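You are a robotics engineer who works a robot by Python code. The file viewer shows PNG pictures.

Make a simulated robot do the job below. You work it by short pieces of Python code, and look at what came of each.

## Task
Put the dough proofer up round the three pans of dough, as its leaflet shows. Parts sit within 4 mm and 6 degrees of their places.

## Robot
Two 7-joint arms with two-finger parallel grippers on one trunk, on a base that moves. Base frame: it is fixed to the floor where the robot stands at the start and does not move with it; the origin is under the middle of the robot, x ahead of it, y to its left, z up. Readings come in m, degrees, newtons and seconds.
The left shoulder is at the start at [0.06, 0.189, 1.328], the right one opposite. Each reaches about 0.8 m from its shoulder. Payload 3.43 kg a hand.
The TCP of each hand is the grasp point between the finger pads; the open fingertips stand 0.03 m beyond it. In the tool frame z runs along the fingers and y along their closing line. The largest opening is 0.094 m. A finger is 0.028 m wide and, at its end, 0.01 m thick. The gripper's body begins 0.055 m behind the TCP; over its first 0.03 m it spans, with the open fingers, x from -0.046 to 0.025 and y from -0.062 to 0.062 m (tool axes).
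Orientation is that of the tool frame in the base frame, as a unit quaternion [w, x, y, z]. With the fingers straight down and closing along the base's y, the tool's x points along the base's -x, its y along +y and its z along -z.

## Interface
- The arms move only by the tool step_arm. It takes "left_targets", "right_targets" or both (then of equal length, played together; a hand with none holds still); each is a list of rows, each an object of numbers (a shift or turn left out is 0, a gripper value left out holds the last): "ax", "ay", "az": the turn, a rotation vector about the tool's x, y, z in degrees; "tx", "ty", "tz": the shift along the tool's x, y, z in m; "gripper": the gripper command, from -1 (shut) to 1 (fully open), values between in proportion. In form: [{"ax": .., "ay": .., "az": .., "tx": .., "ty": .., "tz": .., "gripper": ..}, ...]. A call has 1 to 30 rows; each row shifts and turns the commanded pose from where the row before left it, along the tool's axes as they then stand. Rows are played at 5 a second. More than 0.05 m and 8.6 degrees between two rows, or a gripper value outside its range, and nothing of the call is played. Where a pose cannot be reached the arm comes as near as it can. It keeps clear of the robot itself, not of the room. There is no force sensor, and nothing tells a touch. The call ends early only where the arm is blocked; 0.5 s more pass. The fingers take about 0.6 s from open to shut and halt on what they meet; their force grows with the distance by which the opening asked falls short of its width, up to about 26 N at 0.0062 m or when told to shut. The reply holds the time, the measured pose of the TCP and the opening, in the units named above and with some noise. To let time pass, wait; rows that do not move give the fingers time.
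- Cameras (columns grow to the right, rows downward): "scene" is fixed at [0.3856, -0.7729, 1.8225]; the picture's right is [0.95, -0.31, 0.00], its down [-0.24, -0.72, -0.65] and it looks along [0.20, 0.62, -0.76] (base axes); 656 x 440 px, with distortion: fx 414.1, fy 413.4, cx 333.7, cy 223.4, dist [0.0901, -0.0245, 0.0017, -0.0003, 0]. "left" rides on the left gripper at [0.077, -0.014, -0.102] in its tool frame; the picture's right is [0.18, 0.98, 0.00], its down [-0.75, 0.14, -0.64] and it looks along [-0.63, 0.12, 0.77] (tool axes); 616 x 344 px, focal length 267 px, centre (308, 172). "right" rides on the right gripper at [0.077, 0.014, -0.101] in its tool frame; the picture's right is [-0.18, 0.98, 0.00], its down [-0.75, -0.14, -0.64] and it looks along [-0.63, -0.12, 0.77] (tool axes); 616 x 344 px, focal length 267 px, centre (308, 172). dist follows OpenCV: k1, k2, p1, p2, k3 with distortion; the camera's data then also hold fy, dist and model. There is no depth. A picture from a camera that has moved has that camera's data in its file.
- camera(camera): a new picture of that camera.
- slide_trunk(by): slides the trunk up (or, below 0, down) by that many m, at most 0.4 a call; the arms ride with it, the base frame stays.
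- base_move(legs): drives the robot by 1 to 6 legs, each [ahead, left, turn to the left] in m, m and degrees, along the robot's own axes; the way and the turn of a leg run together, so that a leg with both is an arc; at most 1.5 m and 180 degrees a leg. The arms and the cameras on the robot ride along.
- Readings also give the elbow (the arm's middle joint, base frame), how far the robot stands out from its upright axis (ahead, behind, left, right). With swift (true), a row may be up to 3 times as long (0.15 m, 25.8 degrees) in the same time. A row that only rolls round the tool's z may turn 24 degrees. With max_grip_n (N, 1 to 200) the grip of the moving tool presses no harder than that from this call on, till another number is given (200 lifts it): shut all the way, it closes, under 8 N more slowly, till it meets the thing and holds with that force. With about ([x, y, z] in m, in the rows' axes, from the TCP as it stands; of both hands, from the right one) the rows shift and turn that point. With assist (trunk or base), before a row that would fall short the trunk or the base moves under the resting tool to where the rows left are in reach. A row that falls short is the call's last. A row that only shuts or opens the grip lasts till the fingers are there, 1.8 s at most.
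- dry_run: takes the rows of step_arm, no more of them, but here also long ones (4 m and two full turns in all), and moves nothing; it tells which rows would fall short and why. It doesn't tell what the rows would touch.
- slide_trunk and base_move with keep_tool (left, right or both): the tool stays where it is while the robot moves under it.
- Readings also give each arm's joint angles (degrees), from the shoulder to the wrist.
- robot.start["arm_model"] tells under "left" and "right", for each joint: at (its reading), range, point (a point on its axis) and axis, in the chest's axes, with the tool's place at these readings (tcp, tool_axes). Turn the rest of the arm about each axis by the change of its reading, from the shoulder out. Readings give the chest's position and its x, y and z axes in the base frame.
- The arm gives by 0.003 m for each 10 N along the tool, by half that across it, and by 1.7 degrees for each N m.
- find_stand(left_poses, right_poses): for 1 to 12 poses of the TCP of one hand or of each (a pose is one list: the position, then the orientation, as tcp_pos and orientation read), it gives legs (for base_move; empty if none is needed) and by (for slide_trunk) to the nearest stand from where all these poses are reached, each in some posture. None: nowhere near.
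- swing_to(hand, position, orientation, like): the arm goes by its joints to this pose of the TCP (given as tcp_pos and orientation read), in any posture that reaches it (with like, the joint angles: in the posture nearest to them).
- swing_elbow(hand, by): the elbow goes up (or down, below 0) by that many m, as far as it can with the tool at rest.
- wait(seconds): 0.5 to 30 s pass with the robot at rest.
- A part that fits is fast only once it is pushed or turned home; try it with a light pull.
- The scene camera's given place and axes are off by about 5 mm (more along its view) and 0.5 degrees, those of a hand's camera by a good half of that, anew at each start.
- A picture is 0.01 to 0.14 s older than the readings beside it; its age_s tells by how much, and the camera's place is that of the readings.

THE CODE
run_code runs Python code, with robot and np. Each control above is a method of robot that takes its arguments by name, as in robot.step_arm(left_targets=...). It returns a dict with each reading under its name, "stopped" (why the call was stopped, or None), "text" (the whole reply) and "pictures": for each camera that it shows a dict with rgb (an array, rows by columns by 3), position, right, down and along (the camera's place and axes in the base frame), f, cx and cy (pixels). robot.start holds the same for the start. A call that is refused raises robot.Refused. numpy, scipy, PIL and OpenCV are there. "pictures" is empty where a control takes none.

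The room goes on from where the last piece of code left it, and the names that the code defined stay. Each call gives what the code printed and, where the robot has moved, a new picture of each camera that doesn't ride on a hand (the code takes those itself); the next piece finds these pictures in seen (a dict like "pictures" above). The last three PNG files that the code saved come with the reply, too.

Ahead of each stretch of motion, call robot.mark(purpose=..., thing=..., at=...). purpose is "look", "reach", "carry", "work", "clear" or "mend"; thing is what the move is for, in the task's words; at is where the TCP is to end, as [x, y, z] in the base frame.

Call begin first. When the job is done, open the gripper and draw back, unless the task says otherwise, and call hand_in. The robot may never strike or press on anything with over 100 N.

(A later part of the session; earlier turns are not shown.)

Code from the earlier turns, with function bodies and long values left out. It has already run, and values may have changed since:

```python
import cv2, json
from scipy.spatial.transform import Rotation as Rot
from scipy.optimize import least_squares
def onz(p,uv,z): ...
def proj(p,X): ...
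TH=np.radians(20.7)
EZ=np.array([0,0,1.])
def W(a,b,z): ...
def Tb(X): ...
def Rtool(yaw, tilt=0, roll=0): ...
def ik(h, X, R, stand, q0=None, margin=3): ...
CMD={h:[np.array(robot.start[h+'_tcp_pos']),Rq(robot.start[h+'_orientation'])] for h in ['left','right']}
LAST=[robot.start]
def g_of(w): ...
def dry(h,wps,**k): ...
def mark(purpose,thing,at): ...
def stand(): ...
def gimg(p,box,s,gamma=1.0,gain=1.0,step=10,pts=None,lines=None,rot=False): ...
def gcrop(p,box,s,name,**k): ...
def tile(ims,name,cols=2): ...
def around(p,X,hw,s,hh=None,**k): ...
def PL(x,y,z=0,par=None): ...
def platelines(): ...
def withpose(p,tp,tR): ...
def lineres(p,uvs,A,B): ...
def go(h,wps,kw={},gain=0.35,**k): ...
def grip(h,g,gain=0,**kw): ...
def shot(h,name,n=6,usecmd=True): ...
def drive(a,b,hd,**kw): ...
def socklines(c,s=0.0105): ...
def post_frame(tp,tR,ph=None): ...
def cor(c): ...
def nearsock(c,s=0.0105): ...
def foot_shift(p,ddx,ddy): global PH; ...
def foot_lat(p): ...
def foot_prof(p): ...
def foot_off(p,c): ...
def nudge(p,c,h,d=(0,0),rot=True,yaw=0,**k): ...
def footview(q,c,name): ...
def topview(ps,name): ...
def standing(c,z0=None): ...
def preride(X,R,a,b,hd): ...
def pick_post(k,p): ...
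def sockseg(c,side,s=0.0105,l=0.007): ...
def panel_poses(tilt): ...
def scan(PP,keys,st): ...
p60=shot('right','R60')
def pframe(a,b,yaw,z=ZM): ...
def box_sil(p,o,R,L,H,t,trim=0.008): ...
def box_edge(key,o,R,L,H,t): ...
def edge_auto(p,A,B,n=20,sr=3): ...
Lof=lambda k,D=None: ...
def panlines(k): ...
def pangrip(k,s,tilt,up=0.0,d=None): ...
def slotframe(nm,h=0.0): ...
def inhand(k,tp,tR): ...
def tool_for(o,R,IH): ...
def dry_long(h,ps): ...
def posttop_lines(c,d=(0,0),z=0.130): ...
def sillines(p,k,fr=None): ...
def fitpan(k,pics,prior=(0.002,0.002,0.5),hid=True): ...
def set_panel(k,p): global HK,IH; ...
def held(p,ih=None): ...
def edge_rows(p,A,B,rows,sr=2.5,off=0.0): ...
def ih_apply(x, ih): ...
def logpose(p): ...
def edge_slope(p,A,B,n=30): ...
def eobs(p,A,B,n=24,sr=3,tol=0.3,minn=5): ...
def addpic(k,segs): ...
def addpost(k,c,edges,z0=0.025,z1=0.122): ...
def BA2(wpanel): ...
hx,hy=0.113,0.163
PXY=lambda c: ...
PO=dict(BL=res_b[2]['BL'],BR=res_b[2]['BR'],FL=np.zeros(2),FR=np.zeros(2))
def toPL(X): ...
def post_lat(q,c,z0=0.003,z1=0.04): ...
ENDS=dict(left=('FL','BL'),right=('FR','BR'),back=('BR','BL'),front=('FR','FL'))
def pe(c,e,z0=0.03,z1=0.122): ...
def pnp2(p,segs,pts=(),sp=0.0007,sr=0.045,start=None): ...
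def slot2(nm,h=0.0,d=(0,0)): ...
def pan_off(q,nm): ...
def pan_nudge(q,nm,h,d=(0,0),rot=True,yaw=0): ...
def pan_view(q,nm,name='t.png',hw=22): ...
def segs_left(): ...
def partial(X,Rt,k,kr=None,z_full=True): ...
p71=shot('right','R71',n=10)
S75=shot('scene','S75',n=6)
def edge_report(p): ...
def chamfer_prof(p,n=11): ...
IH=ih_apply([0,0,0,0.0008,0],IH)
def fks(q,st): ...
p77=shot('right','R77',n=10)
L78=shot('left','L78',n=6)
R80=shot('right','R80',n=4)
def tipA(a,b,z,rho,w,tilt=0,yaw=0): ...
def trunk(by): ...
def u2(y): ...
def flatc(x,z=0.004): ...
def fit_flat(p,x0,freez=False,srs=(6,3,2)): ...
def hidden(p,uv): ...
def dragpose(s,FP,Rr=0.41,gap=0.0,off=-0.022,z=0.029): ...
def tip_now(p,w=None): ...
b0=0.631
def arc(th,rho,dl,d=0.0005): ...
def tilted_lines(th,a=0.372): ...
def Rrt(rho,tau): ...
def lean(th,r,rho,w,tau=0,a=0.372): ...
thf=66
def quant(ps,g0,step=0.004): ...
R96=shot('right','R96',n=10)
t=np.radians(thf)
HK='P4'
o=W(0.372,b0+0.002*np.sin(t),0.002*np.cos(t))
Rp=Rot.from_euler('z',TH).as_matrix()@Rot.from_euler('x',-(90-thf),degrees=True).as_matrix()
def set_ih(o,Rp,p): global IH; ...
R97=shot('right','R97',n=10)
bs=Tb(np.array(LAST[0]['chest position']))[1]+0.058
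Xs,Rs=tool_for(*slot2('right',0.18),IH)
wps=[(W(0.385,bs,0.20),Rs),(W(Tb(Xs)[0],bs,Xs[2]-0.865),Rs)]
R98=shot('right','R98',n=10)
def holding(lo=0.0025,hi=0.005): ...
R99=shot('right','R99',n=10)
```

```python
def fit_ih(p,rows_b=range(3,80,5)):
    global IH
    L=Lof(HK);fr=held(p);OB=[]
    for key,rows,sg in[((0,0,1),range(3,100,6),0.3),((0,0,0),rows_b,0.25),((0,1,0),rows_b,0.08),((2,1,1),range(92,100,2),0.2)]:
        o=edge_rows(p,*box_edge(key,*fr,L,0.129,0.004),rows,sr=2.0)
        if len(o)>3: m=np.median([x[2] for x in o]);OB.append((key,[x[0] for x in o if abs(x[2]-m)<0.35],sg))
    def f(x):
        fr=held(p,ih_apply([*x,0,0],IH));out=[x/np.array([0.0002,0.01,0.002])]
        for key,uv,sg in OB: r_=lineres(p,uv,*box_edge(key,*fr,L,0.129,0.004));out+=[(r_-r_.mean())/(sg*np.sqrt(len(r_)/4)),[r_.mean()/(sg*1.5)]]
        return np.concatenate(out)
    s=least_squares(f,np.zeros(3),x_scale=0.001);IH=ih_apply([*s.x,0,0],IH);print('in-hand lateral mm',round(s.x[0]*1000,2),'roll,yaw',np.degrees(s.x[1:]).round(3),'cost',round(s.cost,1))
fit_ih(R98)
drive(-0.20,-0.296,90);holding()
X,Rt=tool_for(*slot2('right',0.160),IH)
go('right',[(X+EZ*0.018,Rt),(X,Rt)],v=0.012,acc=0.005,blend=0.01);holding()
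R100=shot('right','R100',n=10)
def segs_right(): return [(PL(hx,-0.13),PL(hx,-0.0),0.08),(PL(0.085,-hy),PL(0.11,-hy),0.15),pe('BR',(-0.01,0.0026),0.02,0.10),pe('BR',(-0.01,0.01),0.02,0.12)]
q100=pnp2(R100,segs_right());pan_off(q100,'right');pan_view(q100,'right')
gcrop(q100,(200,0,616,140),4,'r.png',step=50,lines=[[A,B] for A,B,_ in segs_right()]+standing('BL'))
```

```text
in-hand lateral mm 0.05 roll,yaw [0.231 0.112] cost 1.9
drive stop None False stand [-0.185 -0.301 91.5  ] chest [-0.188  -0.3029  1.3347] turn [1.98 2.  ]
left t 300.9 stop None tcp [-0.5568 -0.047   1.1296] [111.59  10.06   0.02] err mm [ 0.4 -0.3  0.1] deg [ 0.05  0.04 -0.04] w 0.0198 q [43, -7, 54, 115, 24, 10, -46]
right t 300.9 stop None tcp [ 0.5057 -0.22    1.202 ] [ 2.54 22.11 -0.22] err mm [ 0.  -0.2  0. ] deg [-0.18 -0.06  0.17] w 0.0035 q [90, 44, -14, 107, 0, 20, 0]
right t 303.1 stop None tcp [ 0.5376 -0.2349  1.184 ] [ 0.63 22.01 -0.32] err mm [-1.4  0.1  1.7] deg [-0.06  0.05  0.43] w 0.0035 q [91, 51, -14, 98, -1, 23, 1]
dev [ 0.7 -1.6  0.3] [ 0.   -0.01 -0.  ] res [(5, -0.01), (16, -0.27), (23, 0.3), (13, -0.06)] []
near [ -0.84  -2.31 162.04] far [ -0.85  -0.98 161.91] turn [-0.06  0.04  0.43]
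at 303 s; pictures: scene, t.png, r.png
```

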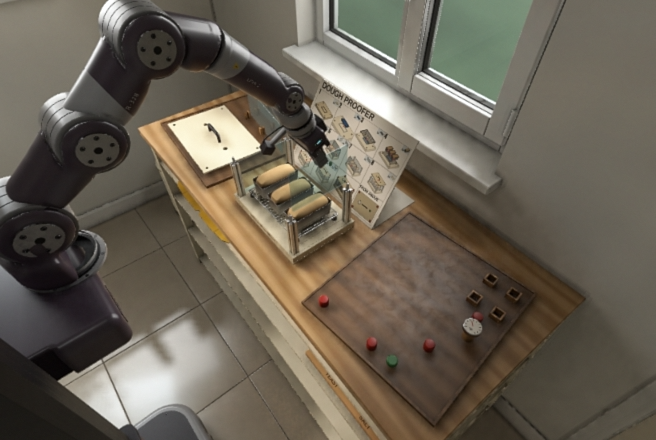

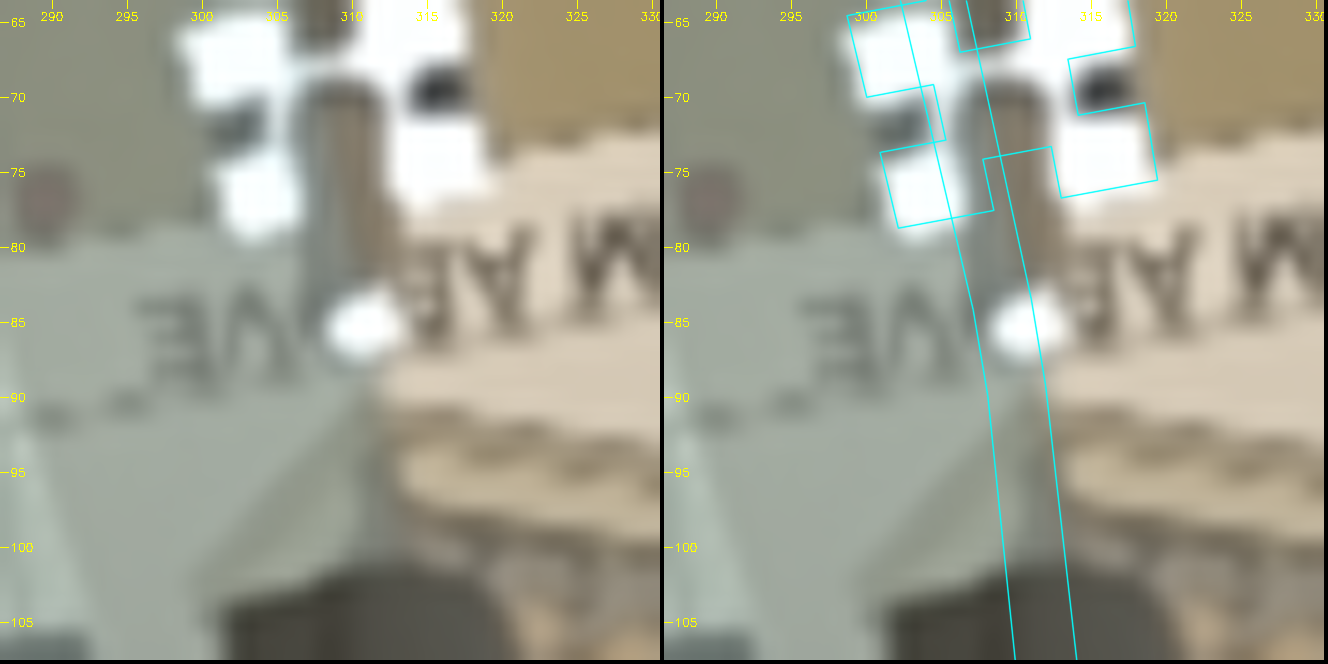

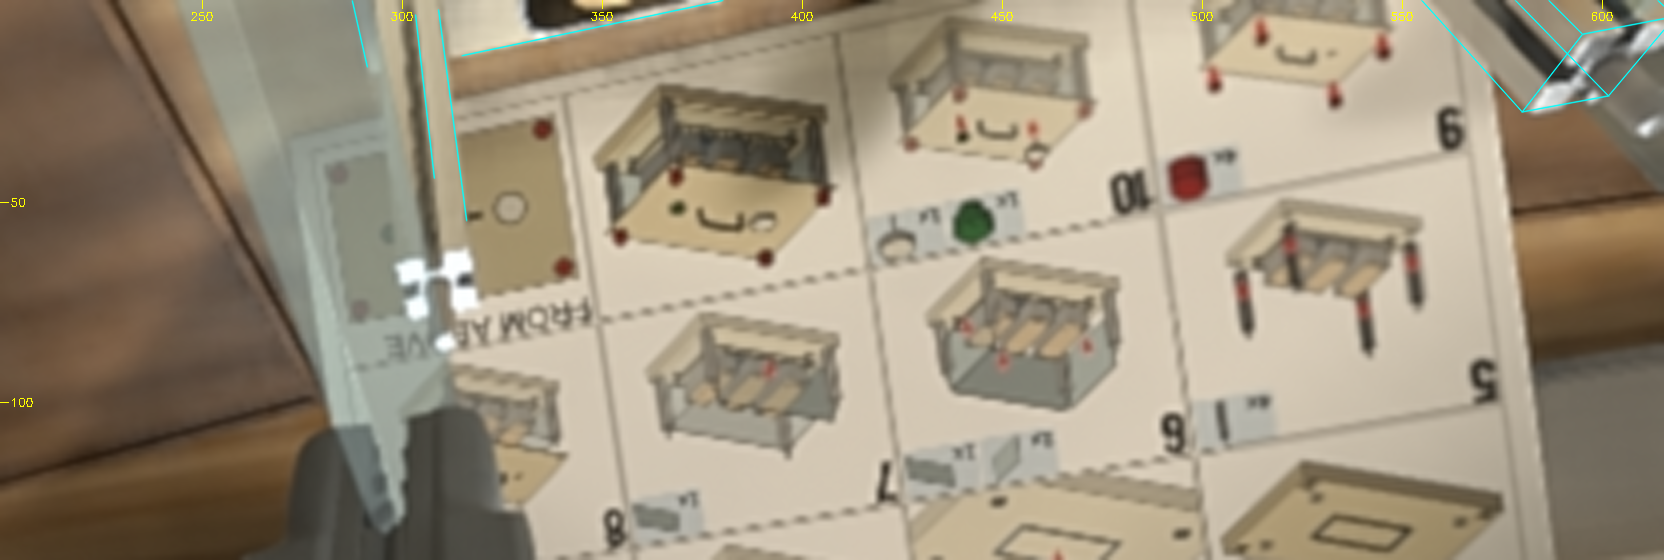

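```python
X1,Rt=partial(*pan_nudge(q100,'right',0.156,d=(0.0003,0)),0.8,kr=0.7);X2=X1-EZ*0.0238
go('right',[(X1,Rt),(X2,Rt)],v=0.008,acc=0.004,blend=0.003,gain=0);holding()
R101=shot('right','R101',n=10)
def segs_right(): return [(PL(hx,-0.13),PL(hx,-0.06),0.08),(PL(0.085,-hy),PL(0.11,-hy),0.2),pe('BR',(-0.01,0.0026),0.01,0.085),pe('BR',(-0.01,0.01),0.02,0.12)]
q101=pnp2(R101,segs_right());pan_off(q101,'right');pan_view(q101,'right')
```

```text
right t 304.3 stop None tcp [ 0.5389 -0.2345  1.1534] [ 0.16 21.9  -0.4 ] err mm [-0.4 -0.8  0.3] deg [-0.18  0.19  0.18] w 0.0035 q [91, 54, -12, 97, -2, 19, 2]
dev [0.6 0.  0.4] [-0.   -0.01 -0.81] res [(15, -0.01), (24, -0.14), (24, 0.56), (18, -0.42)] []
near [  0.15   1.5  131.68] far [  0.13  -1.22 131.22] turn [-0.14  0.15 -0.88]
at 304 s; pictures: scene, t.png
```

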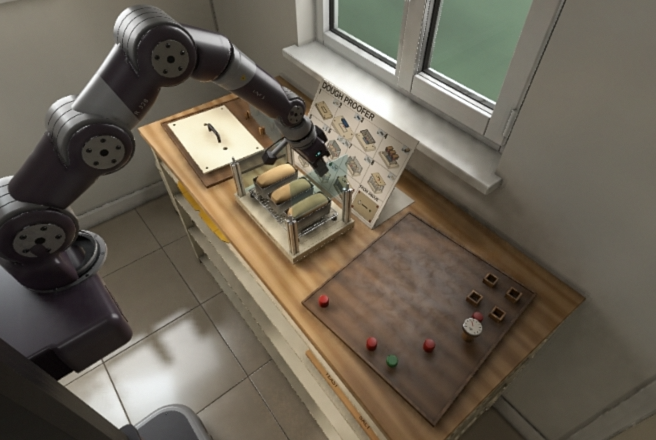

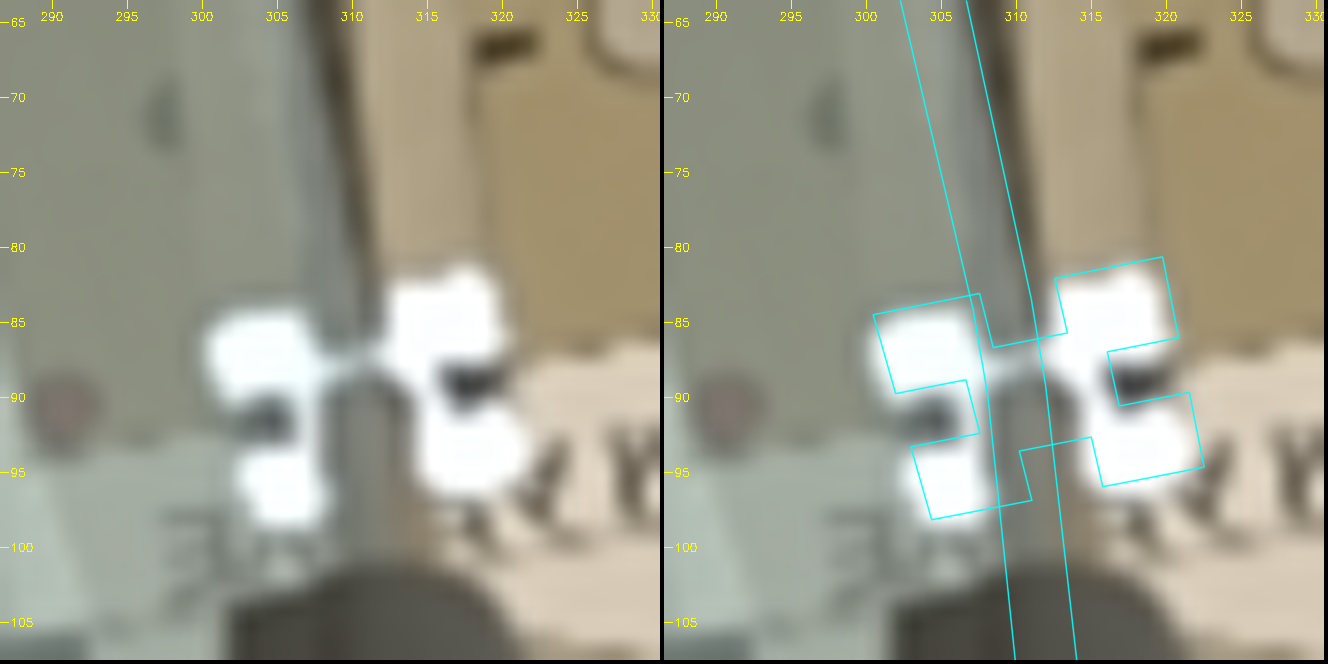

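```python
def top_fit(p,c,z=0.130,show=False):
    """match the bright top of a standing post; returns the image point of its centre"""
    X=PL(*(PXY(c)+PO[c]),z);u0=proj(p,X)[0];S_=8;hw=17
    x0,y0=int(u0[0])-hw,int(u0[1])-hw;im=p['rgb'][y0:y0+2*hw,x0:x0+2*hw].astype(np.float32);im=im[...,1:].mean(2)
    poly=proj(p,posttop_lines(c,PO[c],z)[0]);ring=[proj(p,[X+EZ*h+W(np.cos(t),np.sin(t),0)*0.004 for t in np.linspace(0,6.28,24)]) for h in(0,0.022)];pin=cv2.convexHull(np.vstack(ring).astype(np.float32))[:,0]
    def render(d):
        m=np.zeros((2*hw*S_,2*hw*S_),np.uint8);T=lambda P:np.round(((P+d-[x0,y0]+0.5)*S_-0.5)*16).astype(np.int32)
        cv2.fillPoly(m,[T(poly)],255,cv2.LINE_8,4);cv2.fillPoly(m,[T(pin)],0,cv2.LINE_8,4)
        return cv2.GaussianBlur(cv2.resize(m.astype(np.float32)/255,(2*hw,2*hw),interpolation=cv2.INTER_AREA),(0,0),0.6)
    w=cv2.dilate((render(np.zeros(2))>0.2).astype(np.uint8),np.ones((7,7)))>0;tgt=np.clip((im-np.percentile(im[w],55))/(np.percentile(im[w],90)-np.percentile(im[w],55)),0,1) if False else np.clip((im-185)/55,0,1)
    best=min(((float(((render(np.array([dx,dy]))-tgt)**2)[w].sum()),dx,dy) for dx in np.arange(-3,3.1,0.5) for dy in np.arange(-3,3.1,0.5)))
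    best=min(((float(((render(np.array([dx,dy]))-tgt)**2)[w].sum()),dx,dy) for dx in best[1]+np.arange(-.5,.51,0.125) for dy in best[2]+np.arange(-.5,.51,0.125)))
    return X,u0+np.array(best[1:]),best
def pnp2(p,segs,pts=(),sp=0.0009,sr=0.045,start=None):
    tp0,tR0=logpose(p);q=start or withpose(p,tp0,tR0)
    soft=lambda r:np.sign(r)*np.sqrt(2*(np.sqrt(1+r*r)-1))
    for it,s_ in enumerate((3,2,1.6)):
        ob=[]
        for A,B,sg in segs:
            uv=eobs(q,A,B,sr=s_+(0 if sg>0.1 else 1))
            if uv: ob.append((A,B,uv,sg))
        mk=lambda x:withpose(p,tp0+x[:3],Rot.from_rotvec(x[3:]).as_matrix()@tR0)
        def f(x):
            qq=mk(x);out=[x[:3]/sp,x[3:]/np.radians(sr)]
            for A,B,uv,sg in ob: r_=lineres(qq,uv,A,B);out+=[soft((r_-r_.mean())/sg)/np.sqrt(len(r_)/4),soft(np.array([r_.mean()/(sg*1.5)]))]
            return np.concatenate(out+[(proj(qq,X)[0]-uv)/sg for X,uv,sg in pts])
        s=least_squares(f,np.zeros(6),x_scale=0.001);q=mk(s.x)
    print('dev',(Tb(s.x[:3])*1000).round(1),np.degrees(Tb(s.x[3:])).round(2),'res',[(len(uv),float(lineres(q,uv,A,B).mean().round(2)),float(lineres(q,uv,A,B).std().round(2))) for A,B,uv,sg in ob],[(proj(q,X)[0]-uv).round(1) for X,uv,sg in pts])
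    return q
def look_pan(p,nm,segs):
    c=ENDS[nm][1];X,uv,b=top_fit(withpose(p,*logpose(p)),c);print('top',np.round(b,2))
    q=pnp2(p,segs,[(X,uv,np.array([0.12,0.5]))]);pan_off(q,nm);pan_view(q,nm);return q
for p,nm,sg in[(p71,'left',segs_left()),(R100,'right',segs_right()),(R101,'right',segs_right())]: q101=look_pan(p,nm,sg)
gcrop(q101,(240,0,440,110),8,'r.png',step=20,lines=[[A,B] for A,B,_ in segs_right()])
```

```text
top [15.15 -0.25  0.38]
dev [ 0.3  0.2 -0.2] [-0.03  0.    0.02] res [(24, 0.04, 0.09), (24, -0.16, 0.12), (24, 0.1, 0.1), (20, -0.18, 0.08), (24, -0.0, 0.08), (24, 0.14, 0.07), (24, -0.01, 0.08)] [array([ 0. , -0.5])]
near [ 16.76   0.46 142.13] far [ 15.43   1.32 120.46] turn [0.09 6.99 0.27]
top [11.65  1.12 -0.12]
dev [ 1.5 -1.5  0.1] [-0.01 -0.04 -0.01] res [(11, -1.15, 0.17), (18, -0.29, 0.1), (21, 0.19, 0.11), (14, -0.23, 0.32)] [array([-0. , -1.4])]
near [  0.05  -2.2  161.8 ] far [  0.04  -0.91 161.77] turn [-0.07  0.01  0.41]
top [12.51  0.38 -0.12]
dev [ 1.2 -0.6  0.2] [ 0.   -0.03 -0.04] res [(14, -0.09, 0.48), (24, -0.62, 0.24), (24, 0.14, 0.13), (13, -0.59, 0.19)] [array([ 0., -1.])]
near [  0.76  -0.26 131.42] far [  0.76  -0.6  131.02] turn [-0.14  0.13 -0.11]
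at 304 s; pictures: t.png, r.png
```

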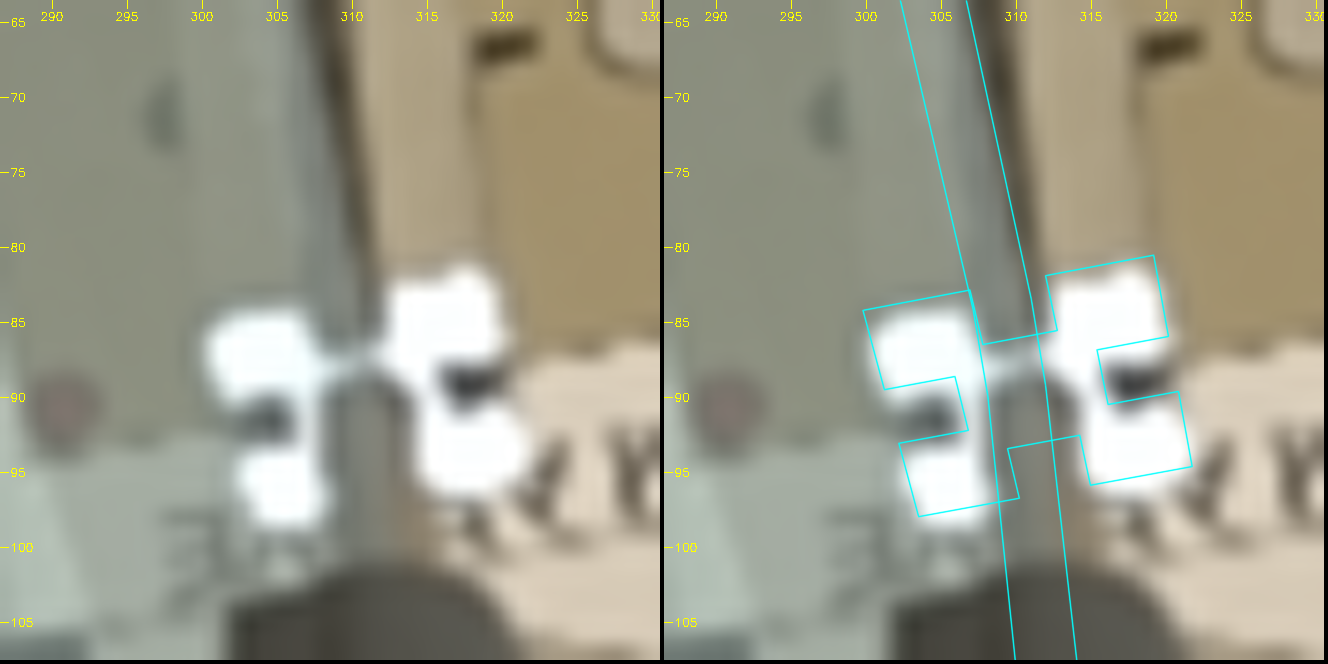

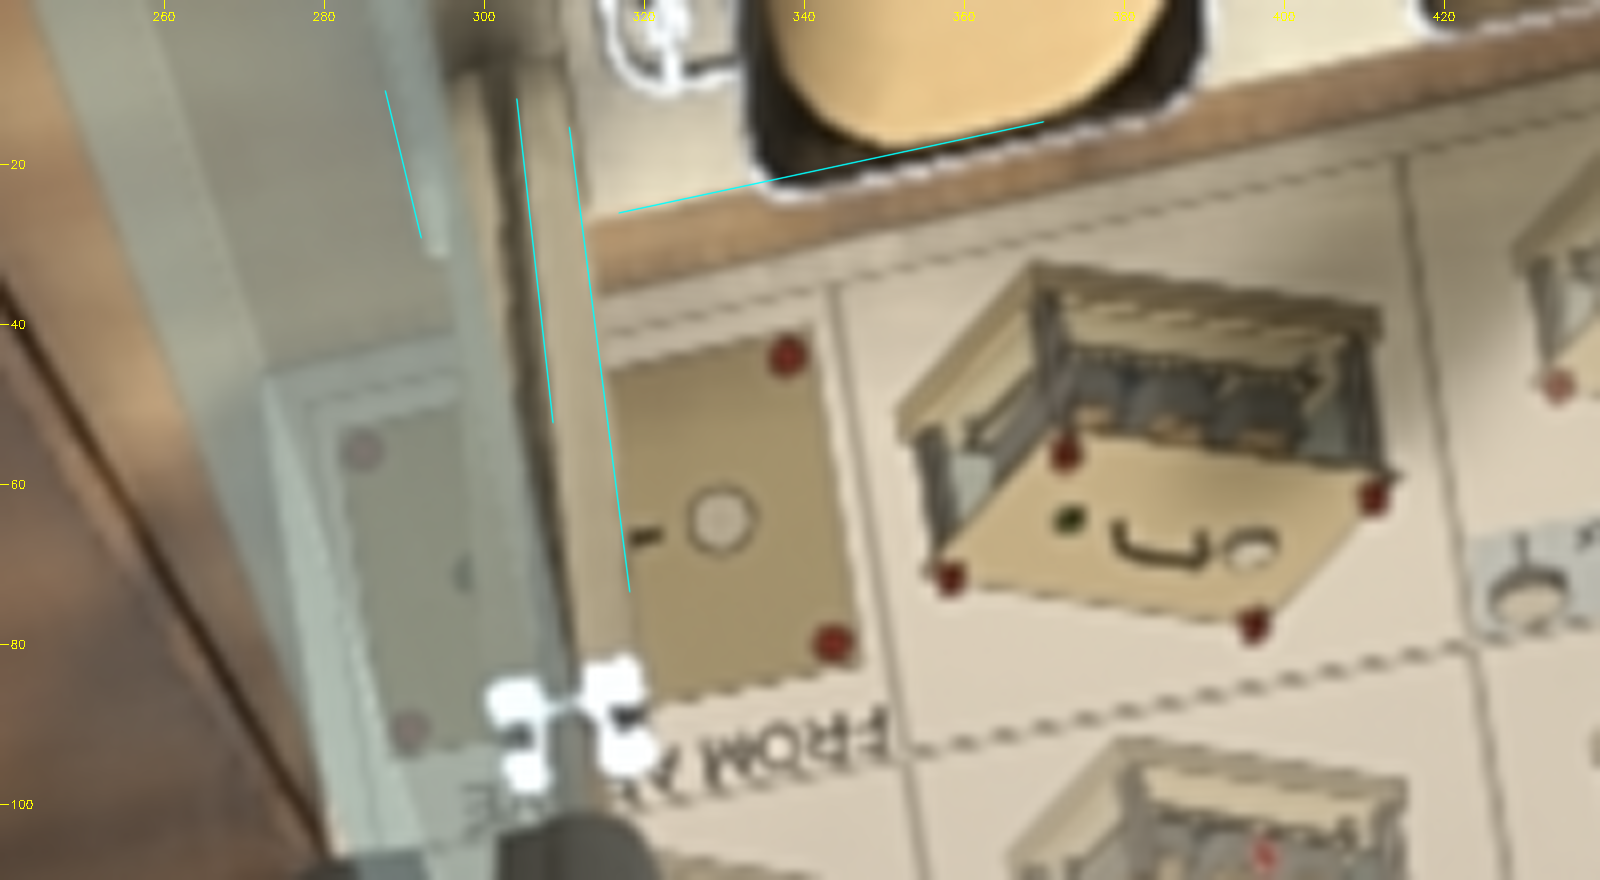

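```python
def segs_right(): return [(PL(hx,-0.129),PL(hx,-0.112),0.1),(PL(hx,-0.032),PL(hx,-0.006),0.1),pe('BR',(-0.01,0.0026),0.01,0.085)]
q101=look_pan(R101,'right',segs_right())
X,Rt=partial(*pan_nudge(q101,'right',0.1313,d=(0.0004,0),rot=False),0.9)
print(Tb(X-CMD['right'][0])*1000)
go('right',[(X,Rt)],v=0.001,acc=0.001,gain=0);holding()
R102=shot('right','R102',n=10);q102=look_pan(R102,'right',segs_right())
```

```text
top [12.51  0.38 -0.12]
dev [ 0.7 -0.5  0.1] [ 0.   -0.02 -0.01] res [(24, -0.04, 0.06), (24, -0.05, 0.05), (24, 0.05, 0.12)] [array([-0. , -0.6])]
near [  0.27  -0.19 131.34] far [  0.27  -0.45 130.91] turn [-0.13  0.14 -0.08]
[0.1179 0.2886 0.1758]
right t 304.6 stop None tcp [ 0.5394 -0.235   1.1536] [ 0.13 21.92 -0.41] err mm [ 0.  -1.6  0.4] deg [-0.19  0.17  0.14] w 0.0035 q [91, 54, -12, 97, -2, 19, 2]
top [11.27  0.38 -0.12]
dev [ 0.9 -0.5  0.1] [ 0.   -0.02 -0.  ] res [(24, -0.1, 0.04), (24, -0.02, 0.09), (24, 0.06, 0.12)] [array([-0. , -0.7])]
near [  0.41  -0.23 131.34] far [  0.41  -0.47 130.92] turn [-0.14  0.14 -0.08]
at 305 s; pictures: scene, t.png
```

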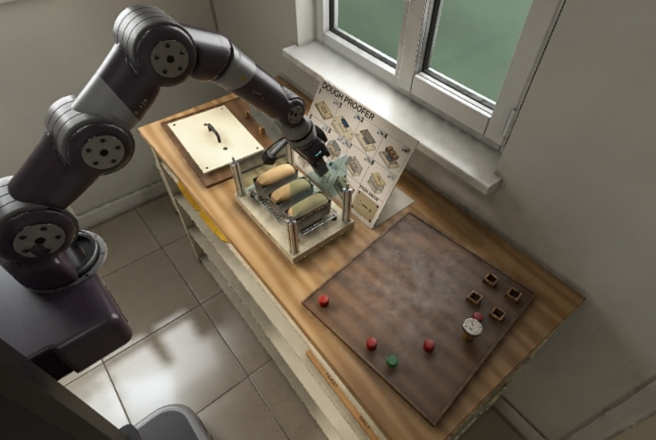

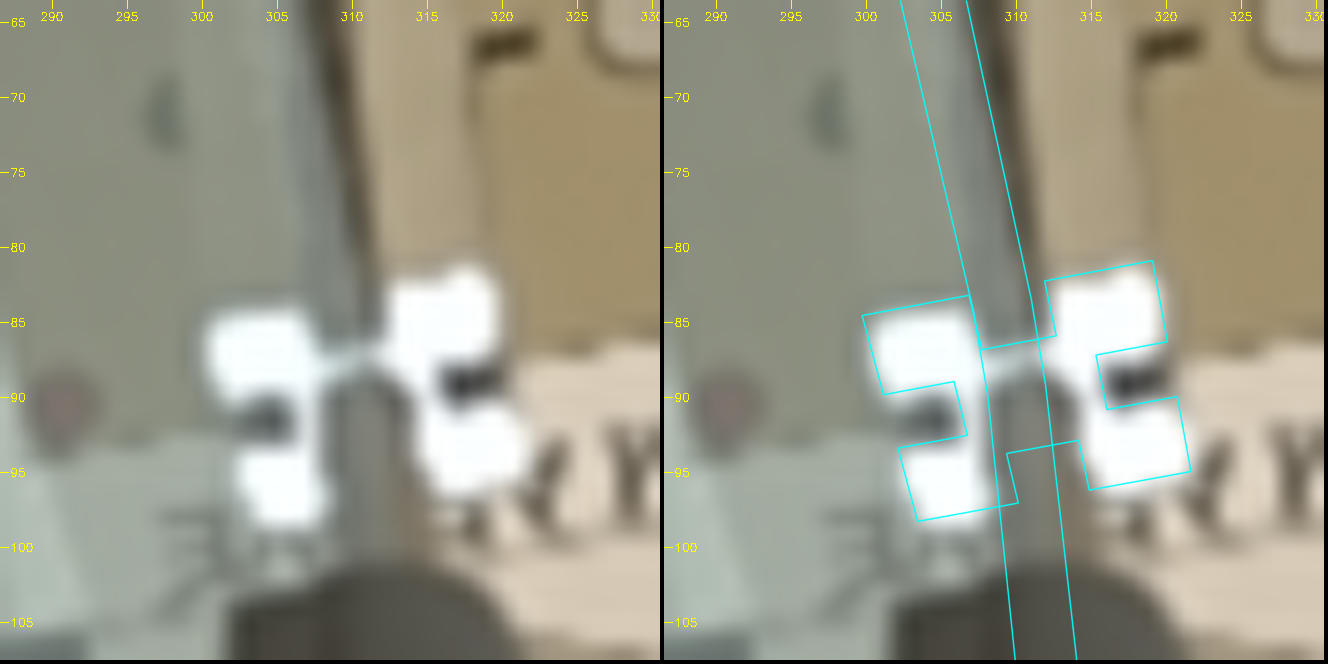

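```python
X=CMD['right'][0]+W(0.0,0.0002,-0.009)
go('right',[(X,None)],v=0.002,acc=0.002,gain=0);holding()
R103=shot('right','R103',n=10);q103=look_pan(R103,'right',segs_right());chamfer_prof(R103)
S103=shot('scene','S103',n=10)
tile([around(s_,PL(*PXY('FR'),0.09),28,12,step=10) for s_ in (S75,S103)],'s.png')
```

```text
right t 306.1 stop None tcp [ 0.5397 -0.2342  1.143 ] [ 0.11 21.87 -0.41] err mm [ 0.3 -0.9 -1.2] deg [-0.19  0.22  0.12] w 0.0035 q [91, 55, -11, 97, -2, 18, 2]
top [23.81 -0.12 -0.25]
dev [0.5 0.1 0.1] [ 0.   -0.01  0.  ] res [(24, -0.04, 0.16), (24, -0.01, 0.08), (24, 0.09, 0.12)] [array([-0. , -0.2])]
near [  0.73   0.72 121.12] far [  0.73   0.34 120.55] turn [-0.15  0.18 -0.12]
model marks [83.79 89.53] [(75, 125.7), (76, 125.4), (77, 125.4), (78, 125.1), (79, 125.0), (80, 124.0), (81, 123.8), (82, 124.0), (83, 123.7), (84, 120.9), (85, 115.8), (86, 114.5), (87, 115.5), (88, 117.7), (89, 119.5), (90, 118.8), (91, 120.6), (92, 121.1), (93, 137.2), (94, 177.4), (95, 177.9), (96, 135.1)]
at 306 s; pictures: scene, t.png, s.png
```

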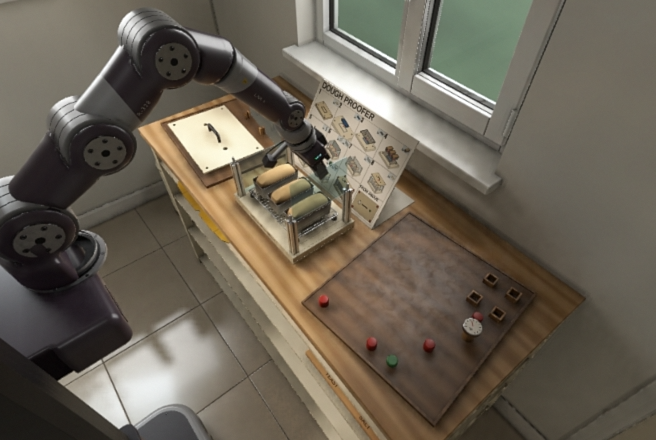

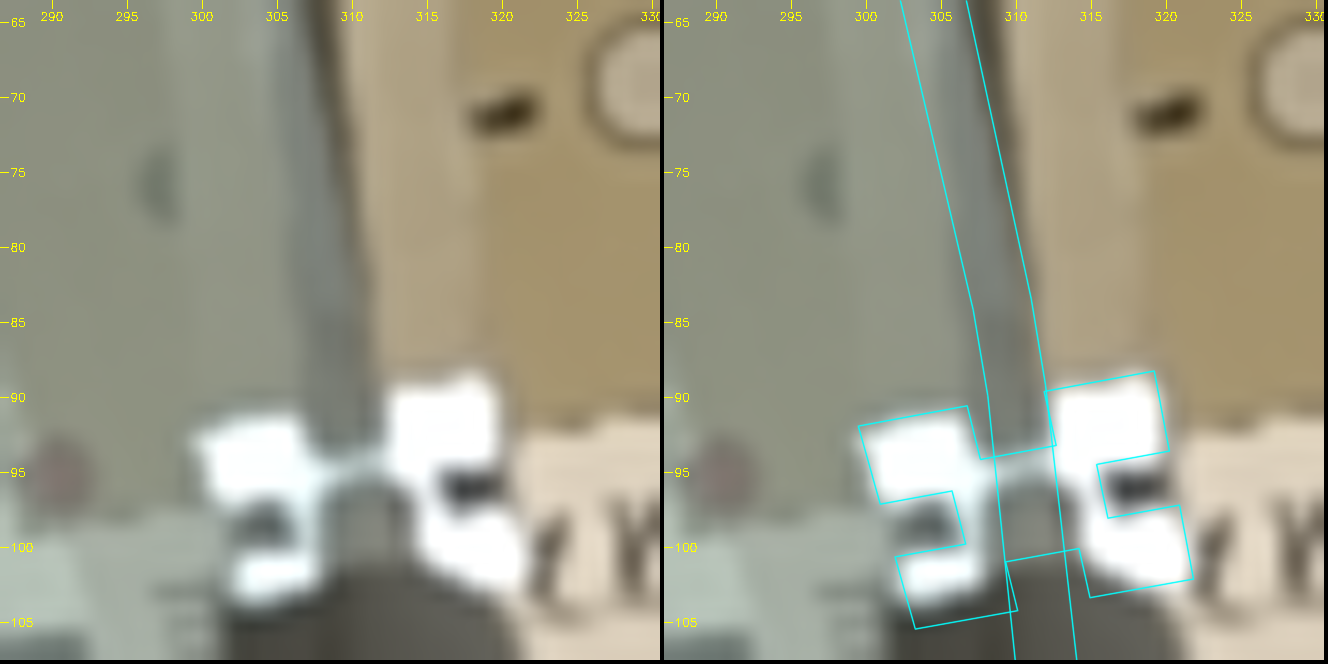

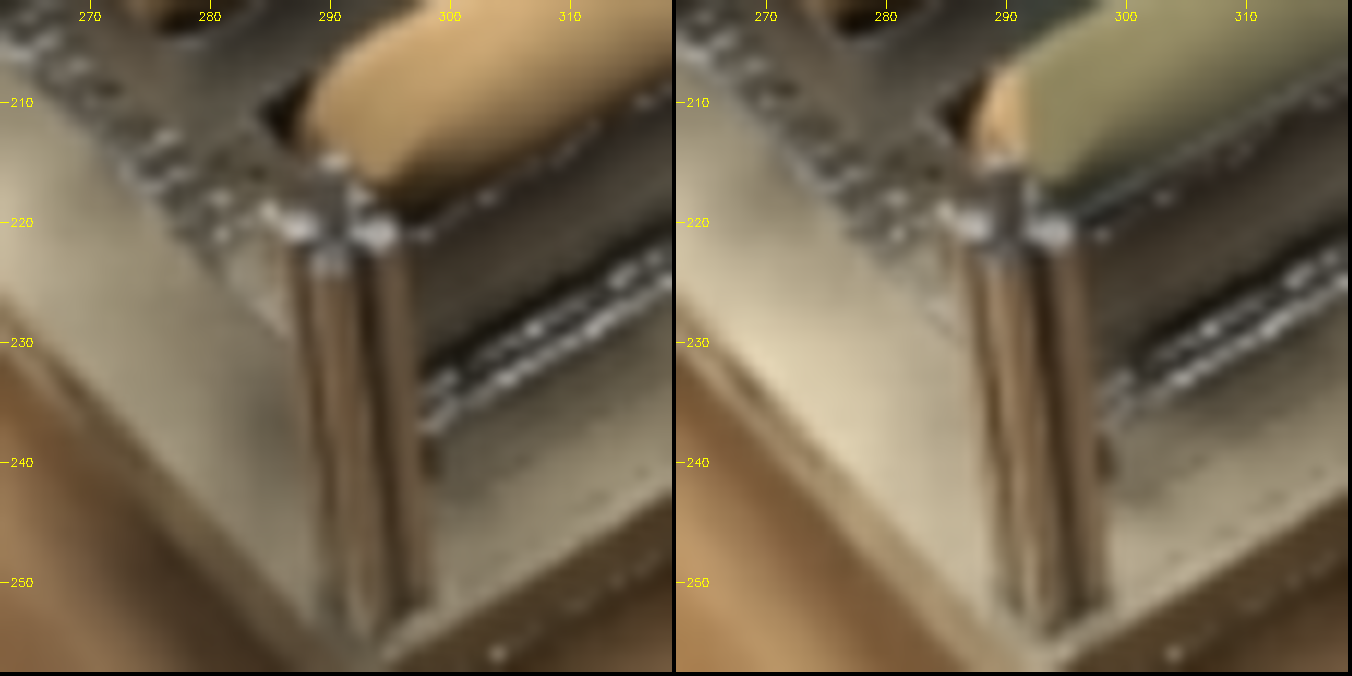

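```python
X,Rt=partial(*pan_nudge(q103,'right',0.0,d=(0.0002,0),rot=False),0.7)
wps=[(X+EZ*0.012,Rt),(X+EZ*0.0004,Rt,None,0.004)]
dry('right',wps,v=0.012,acc=0.005)
go('right',wps,v=0.012,acc=0.005,blend=0.005,gain=0);holding()
R104=shot('right','R104',n=10)
q104=pnp2(R104,[(PL(hx,-0.129),PL(hx,-0.118),0.1),(PL(0.03,-hy),PL(0.085,-hy),0.15),pe('BR',(-0.01,0.01),0.002,0.02)]);pan_off(q104,'right');chamfer_prof(R104)
gcrop(q104,(220,0,380,130),8,'r.png',step=20,lines=platelines()+sillines(q104,HK,held(q104)))
```

```text
14 rows; every row is in reach
right t 309.2 stop None tcp [ 0.5389 -0.2345  1.0238] [ 0.12 21.96 -0.38] err mm [-0.1 -0.8  0. ] deg [-0.16  0.13  0.14] w 0.0035 q [91, 68, -6, 89, -5, 6, 5]
dev [ 0.1 -1.  -0.2] [ 0.   -0.   -0.02] res [(24, -0.01, 0.07), (23, 0.12, 0.2), (24, -0.77, 0.18)] []
near [-0.25 -0.56  1.47] far [-0.25 -0.95  1.16] turn [-0.12  0.1  -0.12]
model marks [83.79 89.53] [(75, 125.9), (76, 124.1), (77, 123.0), (78, 121.9), (79, 120.6), (80, 118.5), (81, 117.7), (82, 116.6), (83, 115.7), (84, 114.3), (85, 110.6), (86, 109.3), (87, 109.3), (88, 108.6), (89, 107.3), (90, 104.5), (91, 103.0), (92, 104.6), (93, 105.3), (94, 105.3), (95, 104.7), (96, 104.4)]
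at 309 s; pictures: scene, r.png
```

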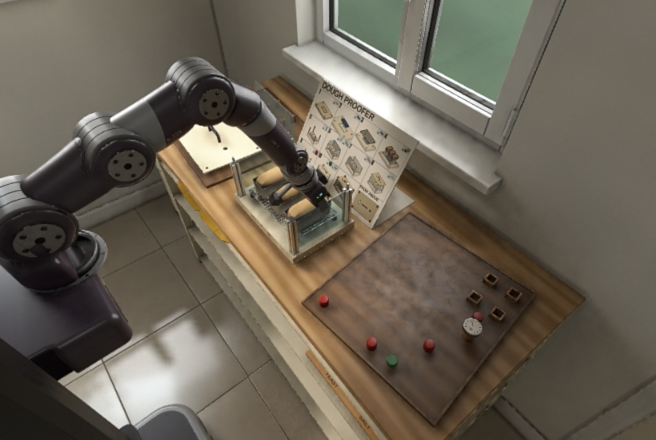

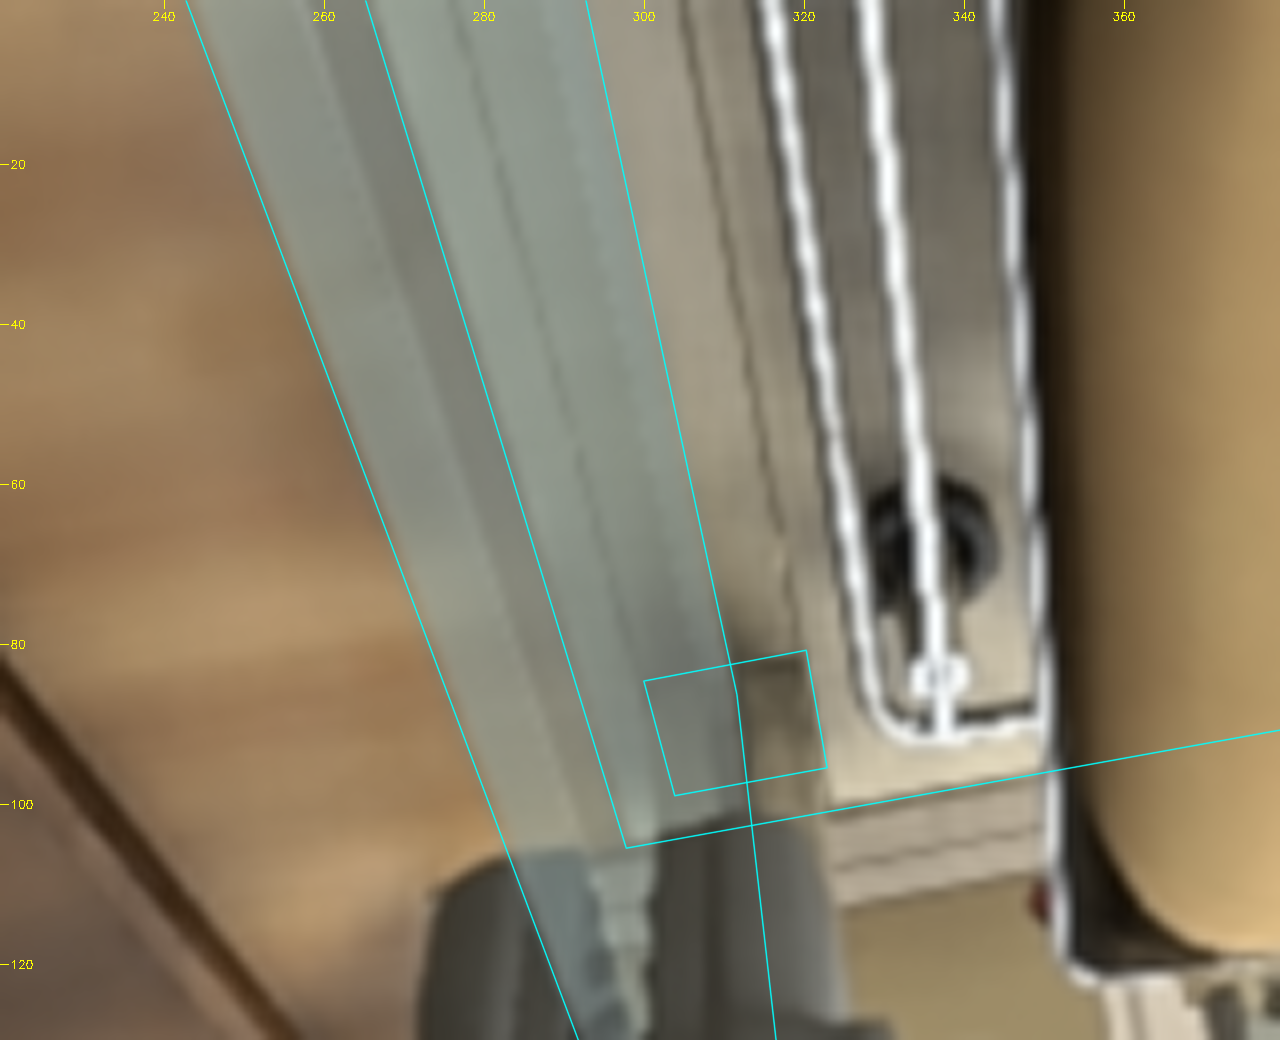

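```python
go('right',[(CMD['right'][0]+W(0,0.0003,-0.0018),None)],v=0.001,acc=0.001,gain=0)
mark('clear','side panel',CMD['right'][0]+EZ*0.08)
grip('right',g_of(0.024),gain=0.3)
for p in (R80,p77): pass
fitpan('P2',[withpose(p,p['tp'],p['tR']) for p in(p77,R80,p60)],prior=(0.002,0.002,0.5));fitpan('P1',[withpose(p,p['tp'],p['tR']) for p in(p77,R80,p60)],prior=(0.002,0.002,0.5))
TL,SL=28,0.025
PP={}
for k in('P1','P2'):
    PP[k]=pangrip(k,SL,TL);PP[k+'H']=(PP[k][0]+EZ*0.17,PP[k][1])
IHl=inhand('P2',*PP['P2'])
for nm in('back','front'):
    for h in(0.18,0.13,0.0): PP[f'{nm}{h}']=tool_for(*slot2(nm,h),IHl)
PP['lid']=(W(0.52,0.37,0.93),Rtool(86,0));PP['lidH']=(W(0.52,0.3,1.11),Rtool(88,0));PP['lidP']=(W(0.54,-0.09,1.06),Rtool(90,0))
def scanp(keys,st,q0=[90,50,0,90,30,35,-70]):
    print(st)
    for k in keys: print('  ',k,*ik('right',*PP[k],st,q0))
scanp(['P2','P2H','back0.18','back0.13','back0.0','P1','P1H'],(0.076,-0.06,90,1.333))
scanp(['front0.18','front0.13','front0.0','lid','lidH','lidP'],(-0.07,-0.05,90,1.333))
```

```text
right t 309.6 stop None tcp [ 0.5391 -0.2342  1.0238] [ 0.11 21.95 -0.41] err mm [ 0.1 -0.9  1.8] deg [-0.19  0.14  0.12] w 0.0035 q [91, 69, -6, 89, -6, 6, 6]
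right t 310.3 stop None tcp [ 0.5395 -0.2352  1.0228] [ 0.09 21.86 -0.45] err mm [ 0.5 -1.8  0.8] deg [-0.23  0.23  0.09] w 0.0241 q [91, 69, -6, 89, -6, 6, 6]
P2 [ 0.7444  0.3137 86.3025] was [ 0.7453  0.3135 86.5175] [((0, 0, 1), 6, -1.58), ((0, 1, 0), 20, 0.11), ((2, 0, 1), 28, 0.25), ((2, 1, 1), 27, 0.75), ((0, 0, 1), 23, 0.17), ((0, 1, 0), 18, 0.75), ((2, 0, 1), 34, 0.36), ((0, 0, 1), 38, 0.94), ((0, 1, 0), 23, 0.85), ((2, 0, 0), 40, -0.64), ((2, 1, 1), 33, -1.01)]
P1 [ 0.6927  0.3061 82.36  ] was [ 0.6939  0.306  82.4741] [((0, 0, 1), 9, -1.4), ((0, 1, 0), 26, 0.5), ((2, 0, 1), 37, 0.23), ((2, 1, 1), 40, 0.71), ((0, 0, 1), 19, 0.2), ((0, 1, 0), 32, 0.5), ((2, 0, 1), 36, 0.3), ((2, 1, 0), 11, -0.31), ((0, 0, 1), 36, 0.68), ((0, 1, 0), 32, 0.34), ((2, 0, 0), 40, -0.7), ((2, 1, 1), 33, -0.89)]
(0.076, -0.06, 90, 1.333)
   P2 [ 63.  82.  -3.  57.  43.  37. -93.] 0.0
   P2H [ 63.  61.  -6.  69.  34.  46. -82.] 0.0
   back0.18 [ 114.   41.  -12.  115.   32.   52. -137.] 9.9
   back0.13 [ 114.   39.    6.  104.   34.   49. -141.] 0.0
   back0.0 [ 114.   53.   17.   91.   43.   39. -152.] 0.0
   P1 [  61.   67.   12.   70.   60.   26. -107.] 0.0
   P1H [ 61.  49.  -1.  86.  41.  35. -86.] 0.0
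(-0.07, -0.05, 90, 1.333)
   front0.18 [ 118.   37.  -12.  122.   31.   52. -142.] 1.3
   front0.13 [ 118.   33.    9.  111.   35.   47. -147.] 0.0
   front0.0 [ 118.   47.   25.   95.   45.   36. -160.] 0.0
   lid [ 48.  95.  -7.  45.  -0.  48. -44.] 0.0
   lidH [ 54.  57.  -2.  81.  -0.  45. -52.] 0.0
   lidP [ 103.   52.    5.   95.   -0.   28. -103.] 0.0
at 310 s; pictures: scene
```

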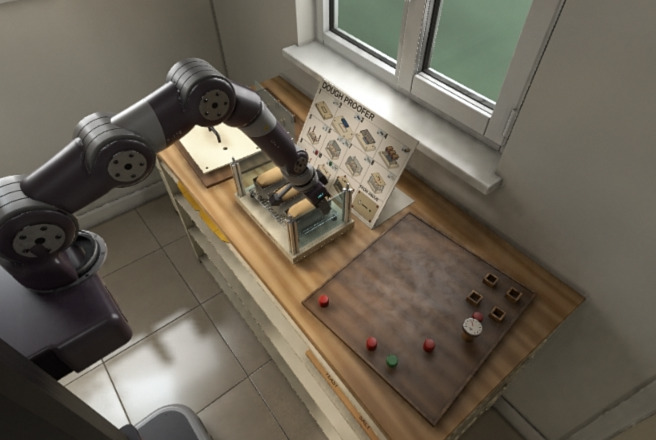

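```python
PP['back.165']=tool_for(*slot2('back',0.165),IHl)
scanp(['P2','P2H','back.165','back0.0','P1'],(0.076,-0.105,90,1.333))
ST4=(0.076,-0.105,90)
Xg,Rg=pangrip('P2',SL,TL)
Xr,Rr=preride(Xg+W(-0.03,-0.02,0.12),Rg,*ST4);print(Tb(Xr))
p0=CMD['right'][0].copy()
wps=[(p0+EZ*0.10,None,None),(Xr,Rr,g_of(0.026))]
dry('right',wps,blend=0.03)
```

```text
(0.076, -0.105, 90, 1.333)
   P2 [ 59.  90.  -7.  46.  36.  41. -81.] 0.0
   P2H [ 59.  67.  -8.  60.  31.  49. -74.] 0.0
   back.165 [ 108.   33.    5.  108.   36.   50. -135.] 0.0
   back0.0 [ 108.   49.   23.   92.   49.   36. -153.] 0.0
   P1 [ 57.  74.   4.  66.  53.  26. -95.] 0.0
[0.4433 0.1327 1.1178]
17 rows; every row is in reach
at 310 s; pictures: scene
```

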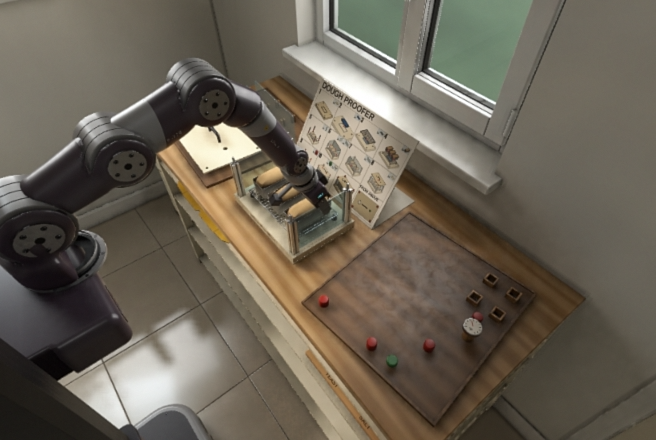

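```python
mark('reach','back panel',Xg)
go('right',wps,blend=0.03,v=0.045,acc=0.013)
R105=shot('right','R105',n=10)
drive(0.07,-0.105,90)
wps=[(Xg+EZ*0.055,Rg,g_of(0.026))];dry('right',wps+[(Xg,Rg)])
go('right',wps,v=0.025,acc=0.008)
R106=shot('right','R106',n=10);R106['open']=True
fitpan('P2',[R106],prior=(0.002,0.0002,0.3))
gcrop(R105,(0,0,616,220),3,'r.png',step=50)
tile([gimg(R106,(255,0,345,150),6,step=10),gimg(R106,(255,0,345,150),6,step=10,lines=sillines(R106,'P2'))],'t.png')
gcrop(R106,(0,0,616,220),3,'s.png',step=50)
```

```text
right t 314.7 stop None tcp [0.4429 0.1314 1.1151] [87.91 27.83 -0.07] err mm [-0.4 -1.3 -2.7] deg [-0.17 -0.06  0.08] w 0.0254 q [60, 63, -2, 72, 39, 38, -86]
drive stop None False stand [ 0.062 -0.115 90.1  ] chest [ 0.0614 -0.1114  1.3357] turn [-1.52 -1.55]
left t 317.3 stop None tcp [-0.2997  0.154   1.1298] [109.95   9.93   0.1 ] err mm [ 0.2 -0.4  0.2] deg [-0.11  0.07 -0.12] w 0.0198 q [43, -7, 54, 115, 24, 10, -46]
right t 317.3 stop None tcp [0.705  0.3059 1.1138] [86.45 27.71 -0.16] err mm [ 0.5 -0.5 -2.5] deg [-0.28 -0.12  0.08] w 0.0254 q [60, 63, -2, 72, 39, 38, -86]
6 rows; every row is in reach
right t 318.9 stop None tcp [0.7453 0.331  1.0525] [86.48 27.7  -0.1 ] err mm [-0.3 -1.2 -0.3] deg [-0.3  -0.07  0.13] w 0.0254 q [60, 85, -8, 45, 32, 46, -76]
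P2 [ 0.745   0.3137 86.5736] was [ 0.7444  0.3137 86.3025] [((0, 0, 1), 22, 0.12), ((0, 1, 0), 8, -0.2), ((2, 1, 1), 37, 0.01)]
at 319 s; pictures: scene, r.png, t.png, s.png
```

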